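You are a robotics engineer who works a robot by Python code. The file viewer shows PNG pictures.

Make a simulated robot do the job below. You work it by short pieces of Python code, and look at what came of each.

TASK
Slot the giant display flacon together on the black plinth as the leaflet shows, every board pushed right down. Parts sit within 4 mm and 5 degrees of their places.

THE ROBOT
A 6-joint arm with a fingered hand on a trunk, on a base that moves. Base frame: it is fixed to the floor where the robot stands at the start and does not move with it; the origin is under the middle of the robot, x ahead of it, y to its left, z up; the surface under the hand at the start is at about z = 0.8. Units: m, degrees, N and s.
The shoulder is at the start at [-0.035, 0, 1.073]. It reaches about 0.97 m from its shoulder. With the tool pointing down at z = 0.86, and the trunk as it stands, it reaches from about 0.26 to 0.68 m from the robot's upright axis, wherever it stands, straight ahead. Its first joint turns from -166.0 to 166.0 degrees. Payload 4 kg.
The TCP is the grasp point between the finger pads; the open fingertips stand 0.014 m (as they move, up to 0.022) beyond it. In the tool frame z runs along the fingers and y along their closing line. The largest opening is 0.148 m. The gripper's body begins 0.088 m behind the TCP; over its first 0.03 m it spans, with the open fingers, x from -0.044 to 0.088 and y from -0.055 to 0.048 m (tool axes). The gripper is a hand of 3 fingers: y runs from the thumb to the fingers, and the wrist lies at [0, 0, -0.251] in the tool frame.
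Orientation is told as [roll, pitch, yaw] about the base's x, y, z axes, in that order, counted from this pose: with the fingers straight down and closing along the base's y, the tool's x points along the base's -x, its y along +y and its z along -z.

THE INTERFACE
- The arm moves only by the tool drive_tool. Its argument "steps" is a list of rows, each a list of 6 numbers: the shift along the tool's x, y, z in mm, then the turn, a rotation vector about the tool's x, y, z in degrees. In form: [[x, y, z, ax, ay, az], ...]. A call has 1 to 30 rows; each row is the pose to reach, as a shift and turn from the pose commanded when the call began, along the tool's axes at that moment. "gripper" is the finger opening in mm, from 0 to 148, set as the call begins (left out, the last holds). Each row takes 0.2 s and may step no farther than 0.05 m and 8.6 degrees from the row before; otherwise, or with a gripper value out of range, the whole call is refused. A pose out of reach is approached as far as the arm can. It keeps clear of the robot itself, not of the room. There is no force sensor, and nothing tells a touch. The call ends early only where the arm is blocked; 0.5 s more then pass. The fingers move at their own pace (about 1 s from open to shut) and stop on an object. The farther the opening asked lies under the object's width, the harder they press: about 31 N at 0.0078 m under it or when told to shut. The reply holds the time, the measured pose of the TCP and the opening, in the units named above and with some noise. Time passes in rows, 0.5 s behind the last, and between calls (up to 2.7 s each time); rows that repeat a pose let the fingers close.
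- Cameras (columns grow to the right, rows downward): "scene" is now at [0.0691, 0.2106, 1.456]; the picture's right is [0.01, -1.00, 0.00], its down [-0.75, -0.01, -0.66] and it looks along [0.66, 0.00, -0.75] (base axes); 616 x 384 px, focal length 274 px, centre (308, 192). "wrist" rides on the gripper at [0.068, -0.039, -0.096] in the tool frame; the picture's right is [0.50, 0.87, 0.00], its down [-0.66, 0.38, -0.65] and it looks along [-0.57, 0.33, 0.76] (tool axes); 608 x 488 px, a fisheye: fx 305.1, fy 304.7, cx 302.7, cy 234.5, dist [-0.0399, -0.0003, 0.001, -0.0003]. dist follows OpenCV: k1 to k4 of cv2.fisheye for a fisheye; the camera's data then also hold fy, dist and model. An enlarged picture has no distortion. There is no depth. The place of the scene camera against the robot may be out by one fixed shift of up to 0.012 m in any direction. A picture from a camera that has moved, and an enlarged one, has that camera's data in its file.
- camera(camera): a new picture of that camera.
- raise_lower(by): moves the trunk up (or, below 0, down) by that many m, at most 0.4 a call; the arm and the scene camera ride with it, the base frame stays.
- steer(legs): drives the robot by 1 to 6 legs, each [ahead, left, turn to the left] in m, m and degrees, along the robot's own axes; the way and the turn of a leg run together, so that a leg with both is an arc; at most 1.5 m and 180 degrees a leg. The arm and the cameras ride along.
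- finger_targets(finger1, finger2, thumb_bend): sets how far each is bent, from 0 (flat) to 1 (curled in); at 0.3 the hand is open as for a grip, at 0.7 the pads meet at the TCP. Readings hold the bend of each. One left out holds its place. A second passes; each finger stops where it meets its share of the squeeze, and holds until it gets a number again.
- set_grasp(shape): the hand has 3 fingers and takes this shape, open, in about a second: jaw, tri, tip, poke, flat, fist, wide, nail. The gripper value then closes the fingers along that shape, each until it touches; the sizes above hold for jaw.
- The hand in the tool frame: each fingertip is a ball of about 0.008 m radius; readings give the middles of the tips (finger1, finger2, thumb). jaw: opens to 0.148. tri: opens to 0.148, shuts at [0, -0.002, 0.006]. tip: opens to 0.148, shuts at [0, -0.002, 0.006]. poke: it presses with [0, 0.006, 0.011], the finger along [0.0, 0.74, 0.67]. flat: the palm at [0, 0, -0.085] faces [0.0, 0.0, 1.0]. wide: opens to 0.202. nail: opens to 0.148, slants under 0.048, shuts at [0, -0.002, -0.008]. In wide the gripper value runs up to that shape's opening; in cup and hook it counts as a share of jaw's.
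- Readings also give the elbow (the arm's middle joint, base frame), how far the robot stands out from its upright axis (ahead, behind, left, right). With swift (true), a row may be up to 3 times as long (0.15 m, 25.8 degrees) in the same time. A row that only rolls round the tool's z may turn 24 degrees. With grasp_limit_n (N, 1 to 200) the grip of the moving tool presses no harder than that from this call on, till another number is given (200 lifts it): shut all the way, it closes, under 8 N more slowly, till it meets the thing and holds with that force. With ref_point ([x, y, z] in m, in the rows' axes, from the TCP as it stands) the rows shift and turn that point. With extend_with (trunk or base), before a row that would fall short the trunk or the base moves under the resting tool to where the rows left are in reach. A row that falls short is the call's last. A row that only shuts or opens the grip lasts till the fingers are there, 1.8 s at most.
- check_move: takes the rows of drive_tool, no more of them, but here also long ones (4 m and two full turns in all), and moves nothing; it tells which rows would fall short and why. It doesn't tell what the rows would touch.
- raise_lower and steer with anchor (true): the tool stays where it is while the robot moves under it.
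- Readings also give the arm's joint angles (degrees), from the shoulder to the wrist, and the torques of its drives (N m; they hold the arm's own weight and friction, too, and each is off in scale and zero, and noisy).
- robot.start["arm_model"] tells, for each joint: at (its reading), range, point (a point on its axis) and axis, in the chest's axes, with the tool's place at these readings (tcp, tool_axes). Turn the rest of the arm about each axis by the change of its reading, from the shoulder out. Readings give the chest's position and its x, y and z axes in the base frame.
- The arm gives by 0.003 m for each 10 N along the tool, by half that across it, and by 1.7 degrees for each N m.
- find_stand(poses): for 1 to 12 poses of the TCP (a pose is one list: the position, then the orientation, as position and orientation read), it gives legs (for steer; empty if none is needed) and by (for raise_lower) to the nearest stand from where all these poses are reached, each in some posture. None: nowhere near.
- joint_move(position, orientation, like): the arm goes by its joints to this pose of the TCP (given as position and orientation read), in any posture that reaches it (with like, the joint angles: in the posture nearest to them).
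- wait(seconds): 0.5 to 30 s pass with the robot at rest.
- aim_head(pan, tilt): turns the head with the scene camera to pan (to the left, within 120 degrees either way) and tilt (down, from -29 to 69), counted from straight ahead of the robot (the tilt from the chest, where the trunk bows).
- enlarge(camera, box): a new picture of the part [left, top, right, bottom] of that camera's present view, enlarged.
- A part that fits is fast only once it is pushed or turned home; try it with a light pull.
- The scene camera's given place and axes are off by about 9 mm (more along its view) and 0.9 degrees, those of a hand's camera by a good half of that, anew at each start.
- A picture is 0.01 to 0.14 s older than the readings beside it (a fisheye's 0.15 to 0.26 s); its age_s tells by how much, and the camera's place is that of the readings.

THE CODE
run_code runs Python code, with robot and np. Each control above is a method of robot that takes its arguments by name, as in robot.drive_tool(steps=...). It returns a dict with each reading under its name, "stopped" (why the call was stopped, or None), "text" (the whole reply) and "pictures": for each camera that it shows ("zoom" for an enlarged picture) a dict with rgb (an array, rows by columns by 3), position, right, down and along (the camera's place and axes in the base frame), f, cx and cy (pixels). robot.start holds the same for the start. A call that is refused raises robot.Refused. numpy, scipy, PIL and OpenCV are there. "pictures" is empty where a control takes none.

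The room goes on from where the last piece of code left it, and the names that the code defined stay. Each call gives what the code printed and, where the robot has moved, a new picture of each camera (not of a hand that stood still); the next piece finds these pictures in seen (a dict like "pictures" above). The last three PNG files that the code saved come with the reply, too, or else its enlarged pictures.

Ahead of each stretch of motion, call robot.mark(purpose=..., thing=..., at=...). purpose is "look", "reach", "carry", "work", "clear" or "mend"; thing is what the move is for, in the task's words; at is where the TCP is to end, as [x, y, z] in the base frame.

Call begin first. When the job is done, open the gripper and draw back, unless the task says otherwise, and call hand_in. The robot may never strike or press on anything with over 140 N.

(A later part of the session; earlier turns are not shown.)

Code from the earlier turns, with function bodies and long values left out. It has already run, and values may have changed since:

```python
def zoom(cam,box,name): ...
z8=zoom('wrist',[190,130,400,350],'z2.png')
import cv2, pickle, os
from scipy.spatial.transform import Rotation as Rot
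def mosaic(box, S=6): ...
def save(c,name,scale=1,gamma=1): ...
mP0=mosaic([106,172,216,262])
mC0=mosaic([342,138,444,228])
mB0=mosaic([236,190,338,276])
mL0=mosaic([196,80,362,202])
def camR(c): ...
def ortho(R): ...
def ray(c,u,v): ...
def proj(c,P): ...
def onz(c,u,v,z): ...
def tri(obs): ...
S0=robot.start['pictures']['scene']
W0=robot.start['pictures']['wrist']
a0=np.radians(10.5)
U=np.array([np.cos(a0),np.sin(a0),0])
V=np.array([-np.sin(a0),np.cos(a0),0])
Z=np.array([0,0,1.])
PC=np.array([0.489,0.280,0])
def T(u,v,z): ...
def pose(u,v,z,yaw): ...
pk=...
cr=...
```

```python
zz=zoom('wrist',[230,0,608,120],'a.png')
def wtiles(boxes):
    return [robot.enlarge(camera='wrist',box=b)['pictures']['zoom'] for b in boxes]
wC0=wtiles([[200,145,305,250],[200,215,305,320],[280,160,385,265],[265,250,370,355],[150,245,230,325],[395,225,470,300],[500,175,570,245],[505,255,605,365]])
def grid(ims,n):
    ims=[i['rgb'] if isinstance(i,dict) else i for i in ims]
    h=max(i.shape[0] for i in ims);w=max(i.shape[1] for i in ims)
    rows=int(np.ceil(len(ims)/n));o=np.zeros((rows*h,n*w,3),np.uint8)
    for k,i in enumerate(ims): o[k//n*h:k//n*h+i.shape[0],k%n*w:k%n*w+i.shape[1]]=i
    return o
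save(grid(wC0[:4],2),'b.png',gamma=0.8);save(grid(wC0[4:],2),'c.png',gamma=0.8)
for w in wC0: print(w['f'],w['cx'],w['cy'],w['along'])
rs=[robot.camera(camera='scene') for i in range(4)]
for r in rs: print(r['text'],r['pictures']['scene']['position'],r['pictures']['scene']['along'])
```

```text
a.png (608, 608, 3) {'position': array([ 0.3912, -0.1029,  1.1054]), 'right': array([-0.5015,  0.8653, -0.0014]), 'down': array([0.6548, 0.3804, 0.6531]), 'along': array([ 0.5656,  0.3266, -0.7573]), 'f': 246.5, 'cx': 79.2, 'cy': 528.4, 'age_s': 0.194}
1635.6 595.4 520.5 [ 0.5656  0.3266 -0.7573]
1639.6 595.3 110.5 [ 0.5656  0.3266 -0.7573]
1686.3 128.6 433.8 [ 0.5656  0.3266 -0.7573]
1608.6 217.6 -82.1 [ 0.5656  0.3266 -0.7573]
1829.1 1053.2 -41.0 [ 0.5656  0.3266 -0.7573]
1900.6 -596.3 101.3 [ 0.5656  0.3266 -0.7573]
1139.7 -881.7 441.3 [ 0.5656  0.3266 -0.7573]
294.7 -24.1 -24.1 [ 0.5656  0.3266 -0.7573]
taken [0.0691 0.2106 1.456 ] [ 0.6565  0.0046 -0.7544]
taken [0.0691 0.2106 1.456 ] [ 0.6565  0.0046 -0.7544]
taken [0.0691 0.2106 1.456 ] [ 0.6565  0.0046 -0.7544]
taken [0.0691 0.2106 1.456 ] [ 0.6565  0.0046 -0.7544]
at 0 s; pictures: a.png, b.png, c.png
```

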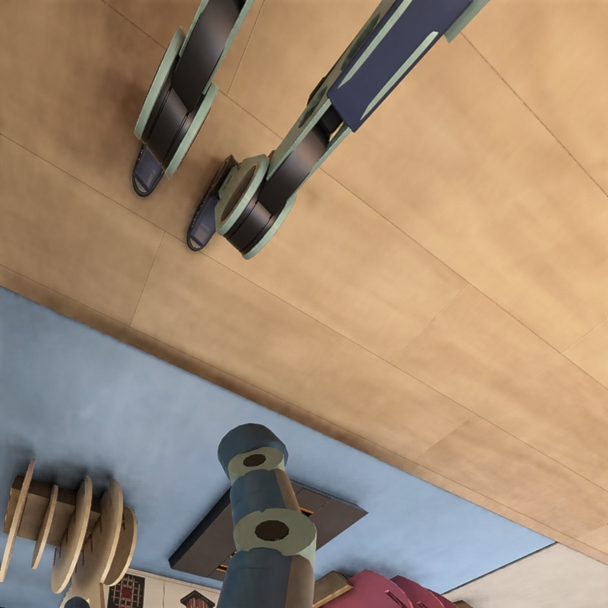

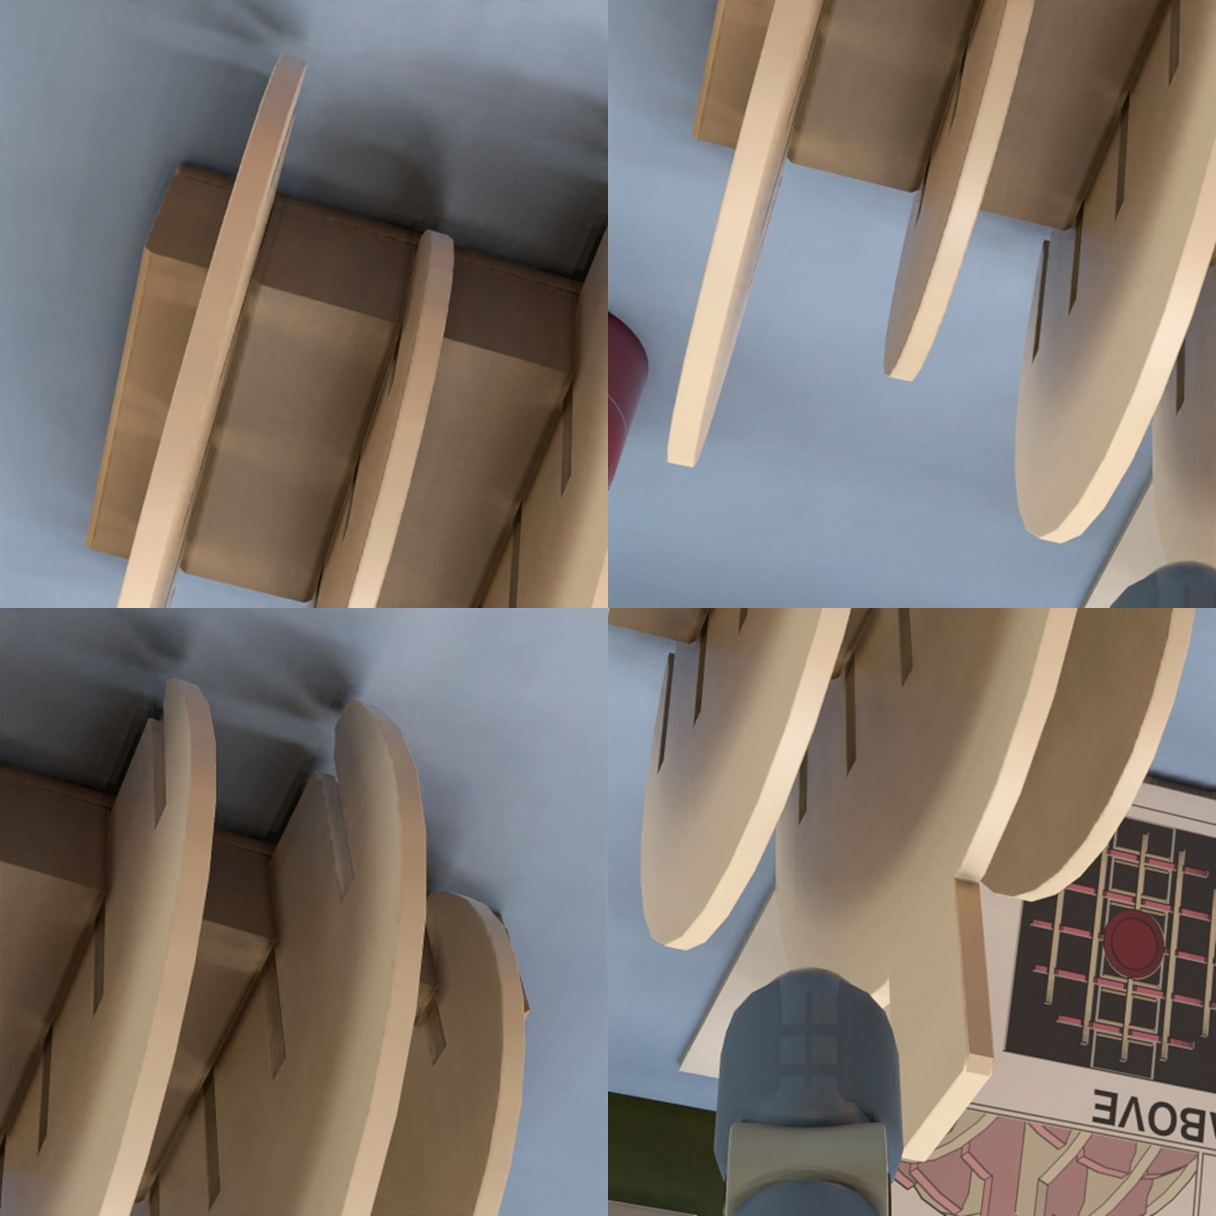

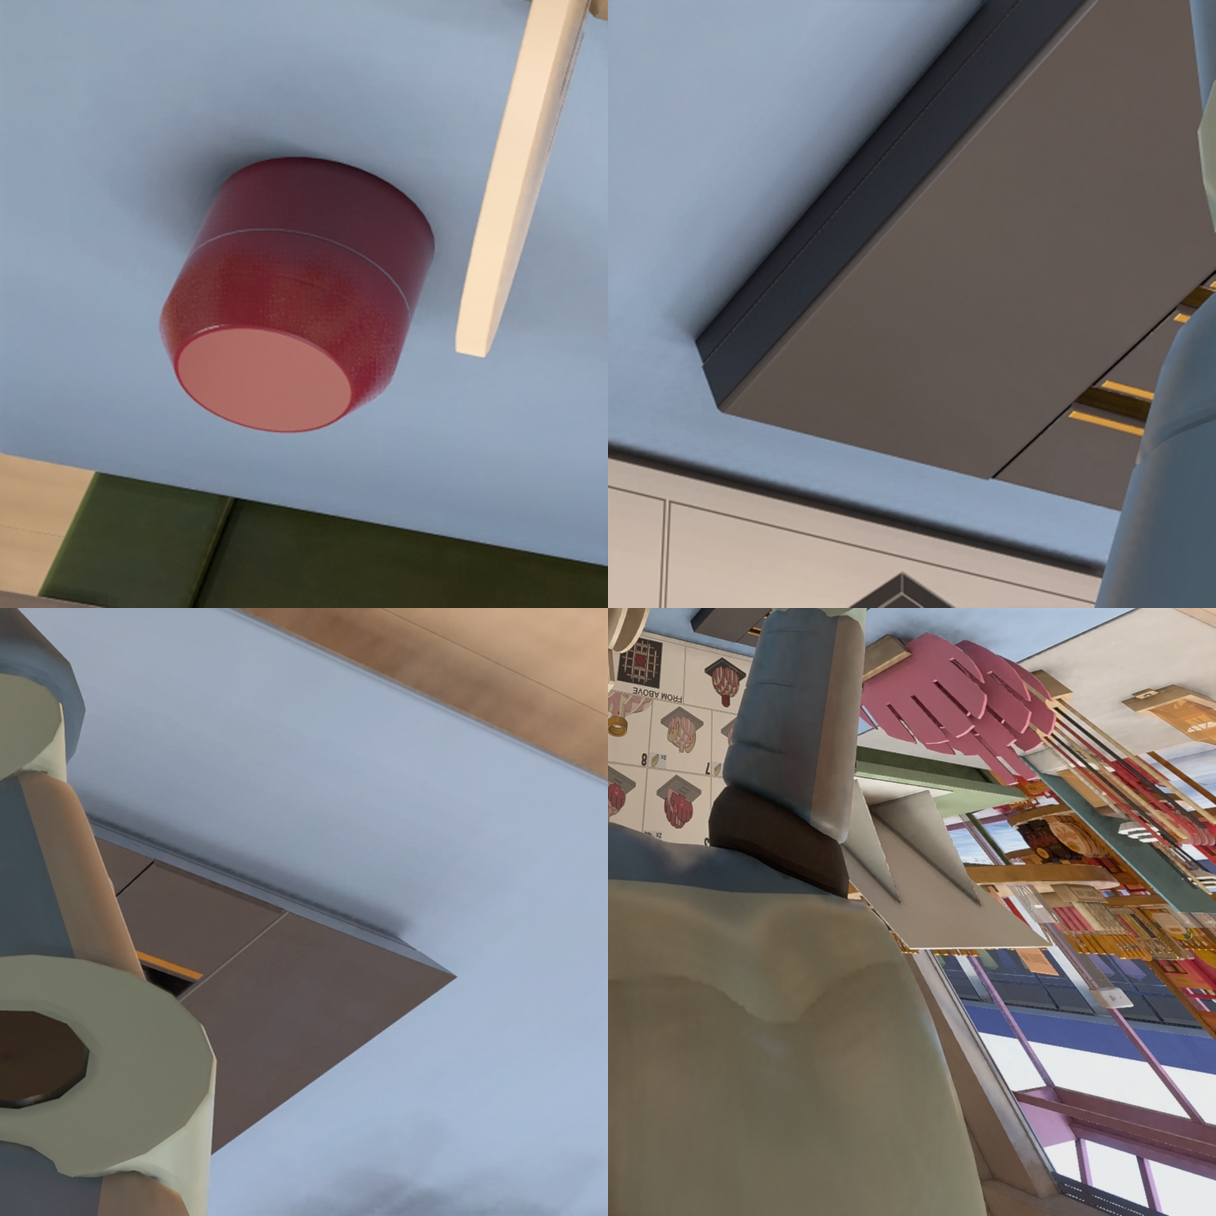

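```python
R0=np.diag([-1.,1,-1])
def Rrpy(r): return Rot.from_euler('xyz',r,degrees=True).as_matrix()@R0
def rpy(R): return Rot.from_matrix(R@R0.T).as_euler('xyz',degrees=True)
last=robot.start
CMD=[np.array(last['position']),Rrpy(last['orientation'])]
LOG=[]
def rep(r,short=False):
    global last
    last=r; LOG.append({k:v for k,v in r.items() if k!='pictures'})
    print('t',r.get('t'),'stopped',r['stopped'],'pos',r['position'],'ori',r['orientation'],'| cmd',CMD[0],np.round(rpy(CMD[1]),2),'d(mm)',np.round((np.array(r['position'])-CMD[0])*1000,1))
    if not short:
        print('  grip',r['gripper_width'],'bend',r['bend'],'tips',r['fingertips'])
        print('  q',r['joint angles'],'tau',r['joint torques'],'base',r['robot x, y, heading'],'chest',r['chest position'])
def rows_from(poses):
    p0,Rr=CMD
    return [list(map(float,np.r_[Rr.T@(p-p0)*1000,Rot.from_matrix(Rr.T@R).as_rotvec(degrees=True)])) for p,R in poses]
def plan(wps,step=0.04,dang=8.0,blend=0.03,ease=True):
    # wps: list of (pos,[roll,pitch,yaw]) with yaw unwrapped from the present commanded yaw; rounded corners
    e0=rpy(CMD[1]); e0[2]=YAW[0]+((e0[2]-YAW[0]+180)%360-180)
    X=[np.r_[CMD[0],e0]]+[np.r_[p,e] for p,e in wps]
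    X=np.array(X,float)
    def L(d): return max(np.linalg.norm(d[:3])/step,np.linalg.norm(d[3:])/dang)
    pts=[X[0]]
    for i in range(1,len(X)-1):
        a,b,c=X[i-1],X[i],X[i+1]
        fa=min(0.45,blend/max(np.linalg.norm((b-a)[:3]),1e-6)); fc=min(0.45,blend/max(np.linalg.norm((c-b)[:3]),1e-6))
        A=b+(a-b)*fa; C=b+(c-b)*fc
        for t in np.linspace(0,1,12): pts.append((1-t)**2*A+2*t*(1-t)*b+t*t*C)
    pts.append(X[-1]); pts=np.array(pts)
    s=np.r_[0,np.cumsum([L(d)+1e-9 for d in np.diff(pts,axis=0)])]
    n=max(1,int(np.ceil(s[-1]+(1.0 if ease and s[-1]>1 else 0))))
    w=np.ones(n)
    if ease and n>=3: w[0]=0.55; w[-1]=0.45
    ss=np.cumsum(w)/w.sum()*s[-1]
    Y=np.array([np.interp(ss,s,pts[:,k]) for k in range(6)]).T
    return Y
YAW=[0.1]
def run(Y,gripper=None,short=False,**kw):
    global CMD
    r=None
    for i in range(0,len(Y),30):
        ch=Y[i:i+30]
        poses=[(y[:3],Rrpy(y[3:])) for y in ch]
        if gripper is not None and i==0: kw['gripper']=gripper
        else: kw.pop('gripper',None)
        r=robot.drive_tool(steps=rows_from(poses),**kw)
        CMD=[poses[-1][0].copy(),poses[-1][1].copy()]; YAW[0]=ch[-1][5]
        if r['stopped']: break
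    rep(r,short)
    if r['stopped']: print(r['text'])
    return r
def go(wps,gripper=None,step=0.04,dang=8.0,blend=0.03,hold=0,ease=True,short=False,**kw):
    Y=plan(wps,step,dang,blend,ease)
    if hold: Y=np.vstack([Y]+[Y[-1:]]*hold)
    return run(Y,gripper,short,**kw)
def chk(wps,**kw):
    Y=plan(wps,**kw)[:30]
    print(robot.check_move(steps=rows_from([(y[:3],Rrpy(y[3:])) for y in Y]))['text'])
wp=[([0.455,0.0,1.055],[0,0,2]),([0.46,0.251,1.07],[0,0,10.5])]
chk(wp)
robot.mark(purpose='reach',thing='pink neck board',at=[0.46,0.251,1.07])
r=go(wp)
print(r['text']); print(r['pictures'].keys())
```

```text
every row is in reach
fingertips at the last pose, as now bent (base frame): [[0.383, 0.278, 1.064], [0.522, 0.304, 1.064], [0.475, 0.17, 1.064]]
t 2.5 stopped None pos [0.4593, 0.2512, 1.0711] ori [-0.1, 0.0, 10.5] | cmd [0.46  0.251 1.07 ] [ 0.   0.  10.5] d(mm) [-0.7  0.2  1.1]
  grip 0.148 bend [0.3, 0.3, 0.3] tips [[0.0715, 0.0411, 0.0059], [-0.0702, 0.041, 0.0058], [-0.0009, -0.0822, 0.0054]]
  q [-29.4, 19.9, 0.0, 78.0, -5.1, 73.7, -70.0] tau [-1.82, -19.0, -0.9, -6.39, -0.06, -0.23, 0.04] base [-0.0049, 0.0023, 0.3] chest [-0.0639, -0.0004, 1.0786]
t: 2.5
position: [0.4593, 0.2512, 1.0711]
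orientation: [-0.1, 0.0, 10.5]
gripper_width: 0.148
shape: jaw
bend: [0.3, 0.3, 0.3]
fingertips: [[0.0715, 0.0411, 0.0059], [-0.0702, 0.041, 0.0058], [-0.0009, -0.0822, 0.0054]]
joint angles: [-29.4, 19.9, 0.0, 78.0, -5.1, 73.7, -70.0]
joint torques: [-1.82, -19.0, -0.9, -6.39, -0.06, -0.23, 0.04]
elbow: [0.1635, 0.0797, 1.3817]
joints allow a turn about the tool's z of: [240.0, -100.0]
trunk travel left (down, up): [-0.225, 0.092]
robot x, y, heading: [-0.0049, 0.0023, 0.3]
stands out: [0.534, 0.302, 0.334, 0.26]
chest position: [-0.0639, -0.0004, 1.0786]
chest axes: [[0.9857, 0.0, -0.1686], [0.0, 1.0, 0.0], [0.1686, 0.0, 0.9857]]
head pan, tilt: [0.4, 49.0]
dict_keys([])
at 2 s; pictures: scene, wrist
```

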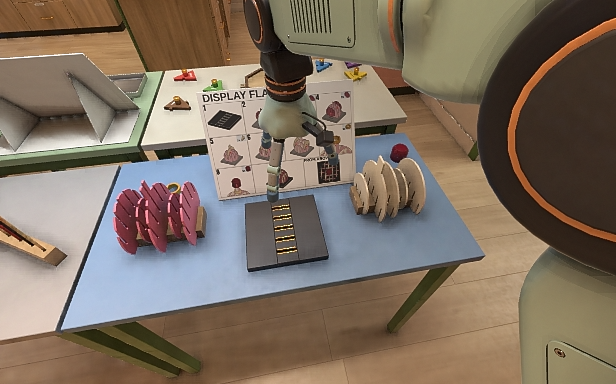

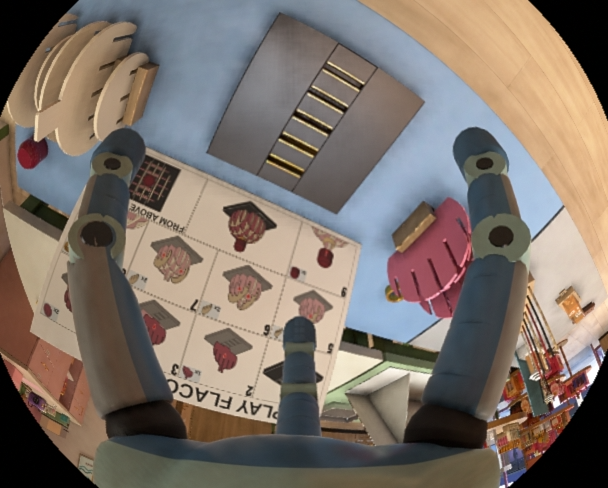

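```python
def view(cam,P,half,size=900,up=(0,0,1),tile=None,aspect=1.0):
    # sharp virtual pinhole picture of camera cam aimed at P, half = half width (m) at P
    base=robot.camera(camera=cam)['pictures'][cam]
    P=np.array(P,float); a=P-base['position']; D=np.linalg.norm(a); a/=D
    rt=np.cross(a,np.array(up,float)); rt/=np.linalg.norm(rt); dn=np.cross(a,rt)
    Wd=size; H=int(size*aspect); f=Wd/2*D/half
    c=dict(position=base['position'].copy(),right=rt,down=dn,along=a,f=f,cx=Wd/2,cy=H/2,cam=cam,R0=ortho(camR(base)),state=len(LOG))
    uu,vv=np.meshgrid(np.arange(Wd)+0.5,np.arange(H)+0.5)
    d=((uu-c['cx'])/f)[...,None]*rt+((vv-c['cy'])/f)[...,None]*dn+a
    src=proj(base,d.reshape(-1,3)[::37]+base['position'])
    h0,w0=base['rgb'].shape[:2]
    src=src[(src[:,0]>0)&(src[:,0]<w0)&(src[:,1]>0)&(src[:,1]<h0)]
    l,t=np.floor(src.min(0)); r_,b=np.ceil(src.max(0))
    k=max(1.0,6*base['f']/f*0.8) if tile is None else tile
    tw,th=((102,64) if cam=='scene' else (84,84)); tw=int(tw*k); th=int(th*k); tw=min(tw,w0); th=min(th,h0)
    nx=max(1,int(np.ceil((r_-l-8)/(tw-8)))); ny=max(1,int(np.ceil((b-t-8)/(th-8))))
    out=np.zeros((H,Wd,3),np.float32); wt=np.zeros((H,Wd),np.float32); n=0
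    for x0 in (np.linspace(l,r_-tw,nx) if nx>1 else [(l+r_-tw)/2]):
        for y0 in (np.linspace(t,b-th,ny) if ny>1 else [(t+b-th)/2]):
            x1=int(np.clip(round(x0),0,w0-tw)); y1=int(np.clip(round(y0),0,h0-th))
            if not np.any((src[:,0]>=x1)&(src[:,0]<=x1+tw)&(src[:,1]>=y1)&(src[:,1]<=y1+th)): continue
            try: p=robot.enlarge(camera=cam,box=[x1,y1,x1+tw,y1+th])['pictures']['zoom']
            except robot.Refused as e: continue
            n+=1
            q=d@ortho(camR(p)); zq=np.maximum(q[...,2],1e-3)
            mx=(p['cx']+p['f']*q[...,0]/zq-0.5).astype(np.float32); my=(p['cy']+p['f']*q[...,1]/zq-0.5).astype(np.float32)
            hh,ww=p['rgb'].shape[:2]
            im=cv2.remap(p['rgb'],np.clip(mx,-9,2000),np.clip(my,-9,2000),cv2.INTER_CUBIC,borderMode=cv2.BORDER_REPLICATE).astype(np.float32)
            w=np.clip(np.minimum(np.minimum(mx+1,ww-mx),np.minimum(my+1,hh-my)),0,25)*(p['f']/1000)**4
            out+=im*w[...,None]; wt+=w
    c['rgb']=np.clip(out/np.maximum(wt,1e-9)[...,None],0,255).astype(np.uint8)
    c['tcp']=(np.array(last['position']),Rrpy(last['orientation'])); c['cmd']=(CMD[0].copy(),CMD[1].copy())
    return c
import time; t0=time.time()
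W1=seen['wrist']; S1=seen['scene']; print({k:v for k,v in W1.items() if k!='rgb'})
w1B=view('wrist',T(0,0,0.82),0.15,1300,up=U,aspect=0.9)
w1P=view('wrist',T(0.063,0.28,0.89),0.13,1200)
w1C=view('wrist',T(0.063,-0.27,0.89),0.13,1200)
print(time.time()-t0)
save(w1B,'a.png',gamma=0.8);save(w1P,'b.png',gamma=0.8);save(w1C,'c.png',gamma=0.8)
```

```text
{'position': array([0.4002, 0.1995, 1.1677]), 'right': array([-0.649 ,  0.7607, -0.0012]), 'down': array([0.5754, 0.492 , 0.6533]), 'along': array([ 0.4976,  0.4233, -0.7571]), 'f': 305.1, 'cx': 302.7, 'cy': 234.5, 'fy': 304.7, 'dist': array([-0.0399, -0.0003,  0.001 , -0.0003]), 'model': 'fisheye', 'age_s': 0.194}
63.34358596801758
at 2 s; pictures: a.png, b.png, c.png
```

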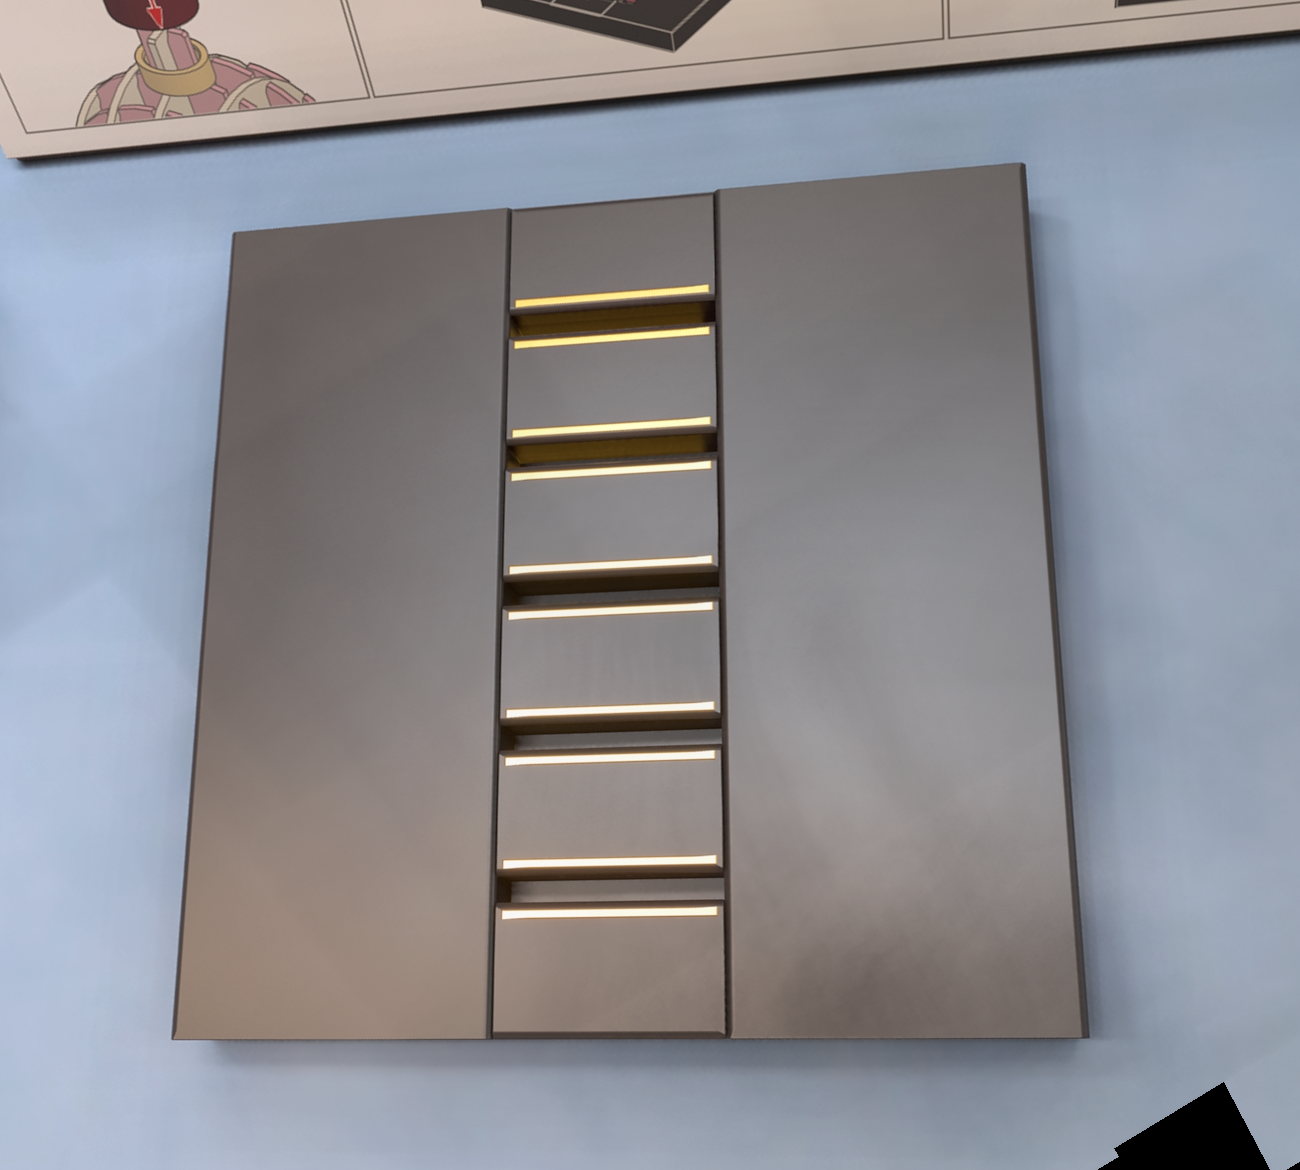

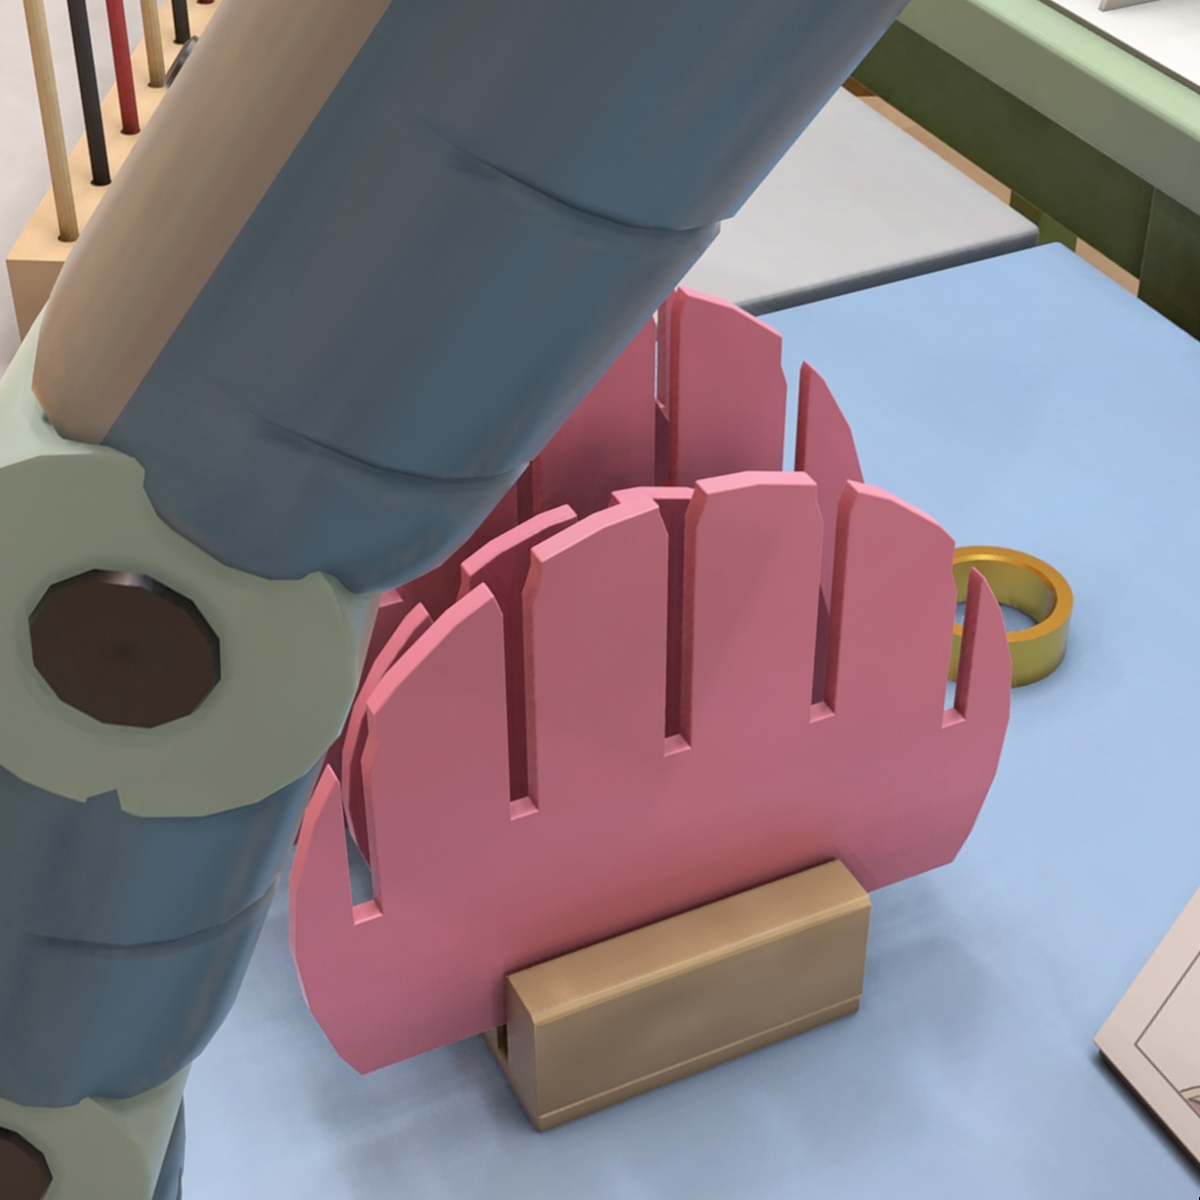

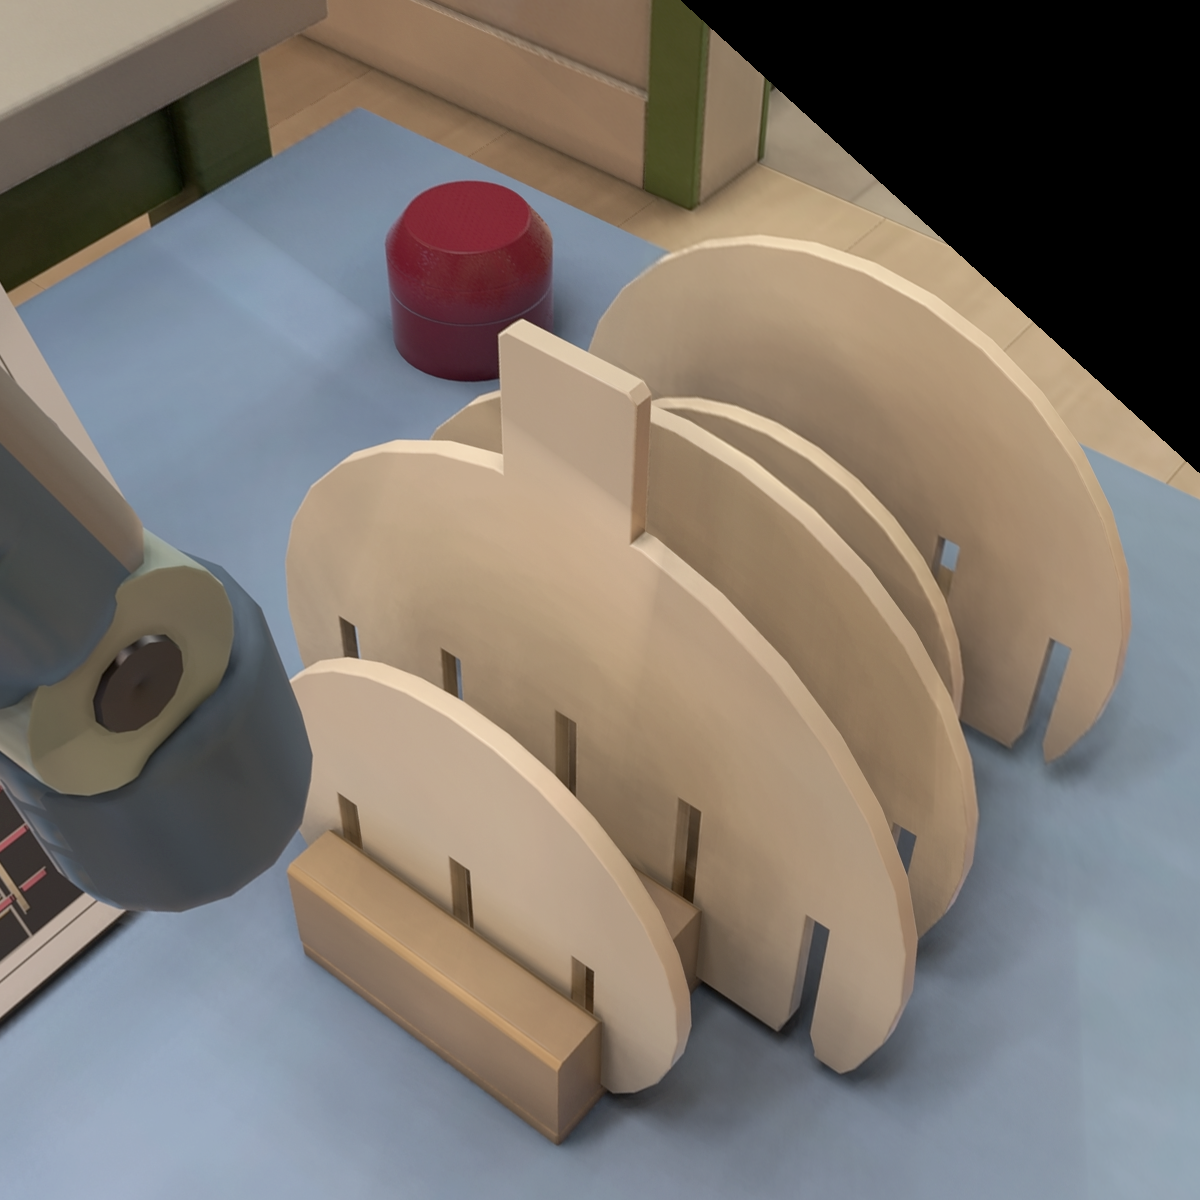

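```python
t0=time.time()
s1H=view('scene',[0.46,0.251,1.11],0.11,900)
def tool(p): return np.array(last['position'])+Rrpy(last['orientation'])@np.array(p)
w1F=wtiles([[60,120,180,270],[430,120,550,270],[250,305,350,420]])
print(time.time()-t0)
save(s1H,'a.png',1.4,0.8); save(grid(w1F,3),'b.png',gamma=0.8)
mC1=mosaic([342,138,444,228]); save(mC1,'c.png',2,0.8)
print(time.time()-t0)
```

```text
8.555879831314087
12.440366268157959
at 2 s; pictures: a.png, b.png, c.png
```

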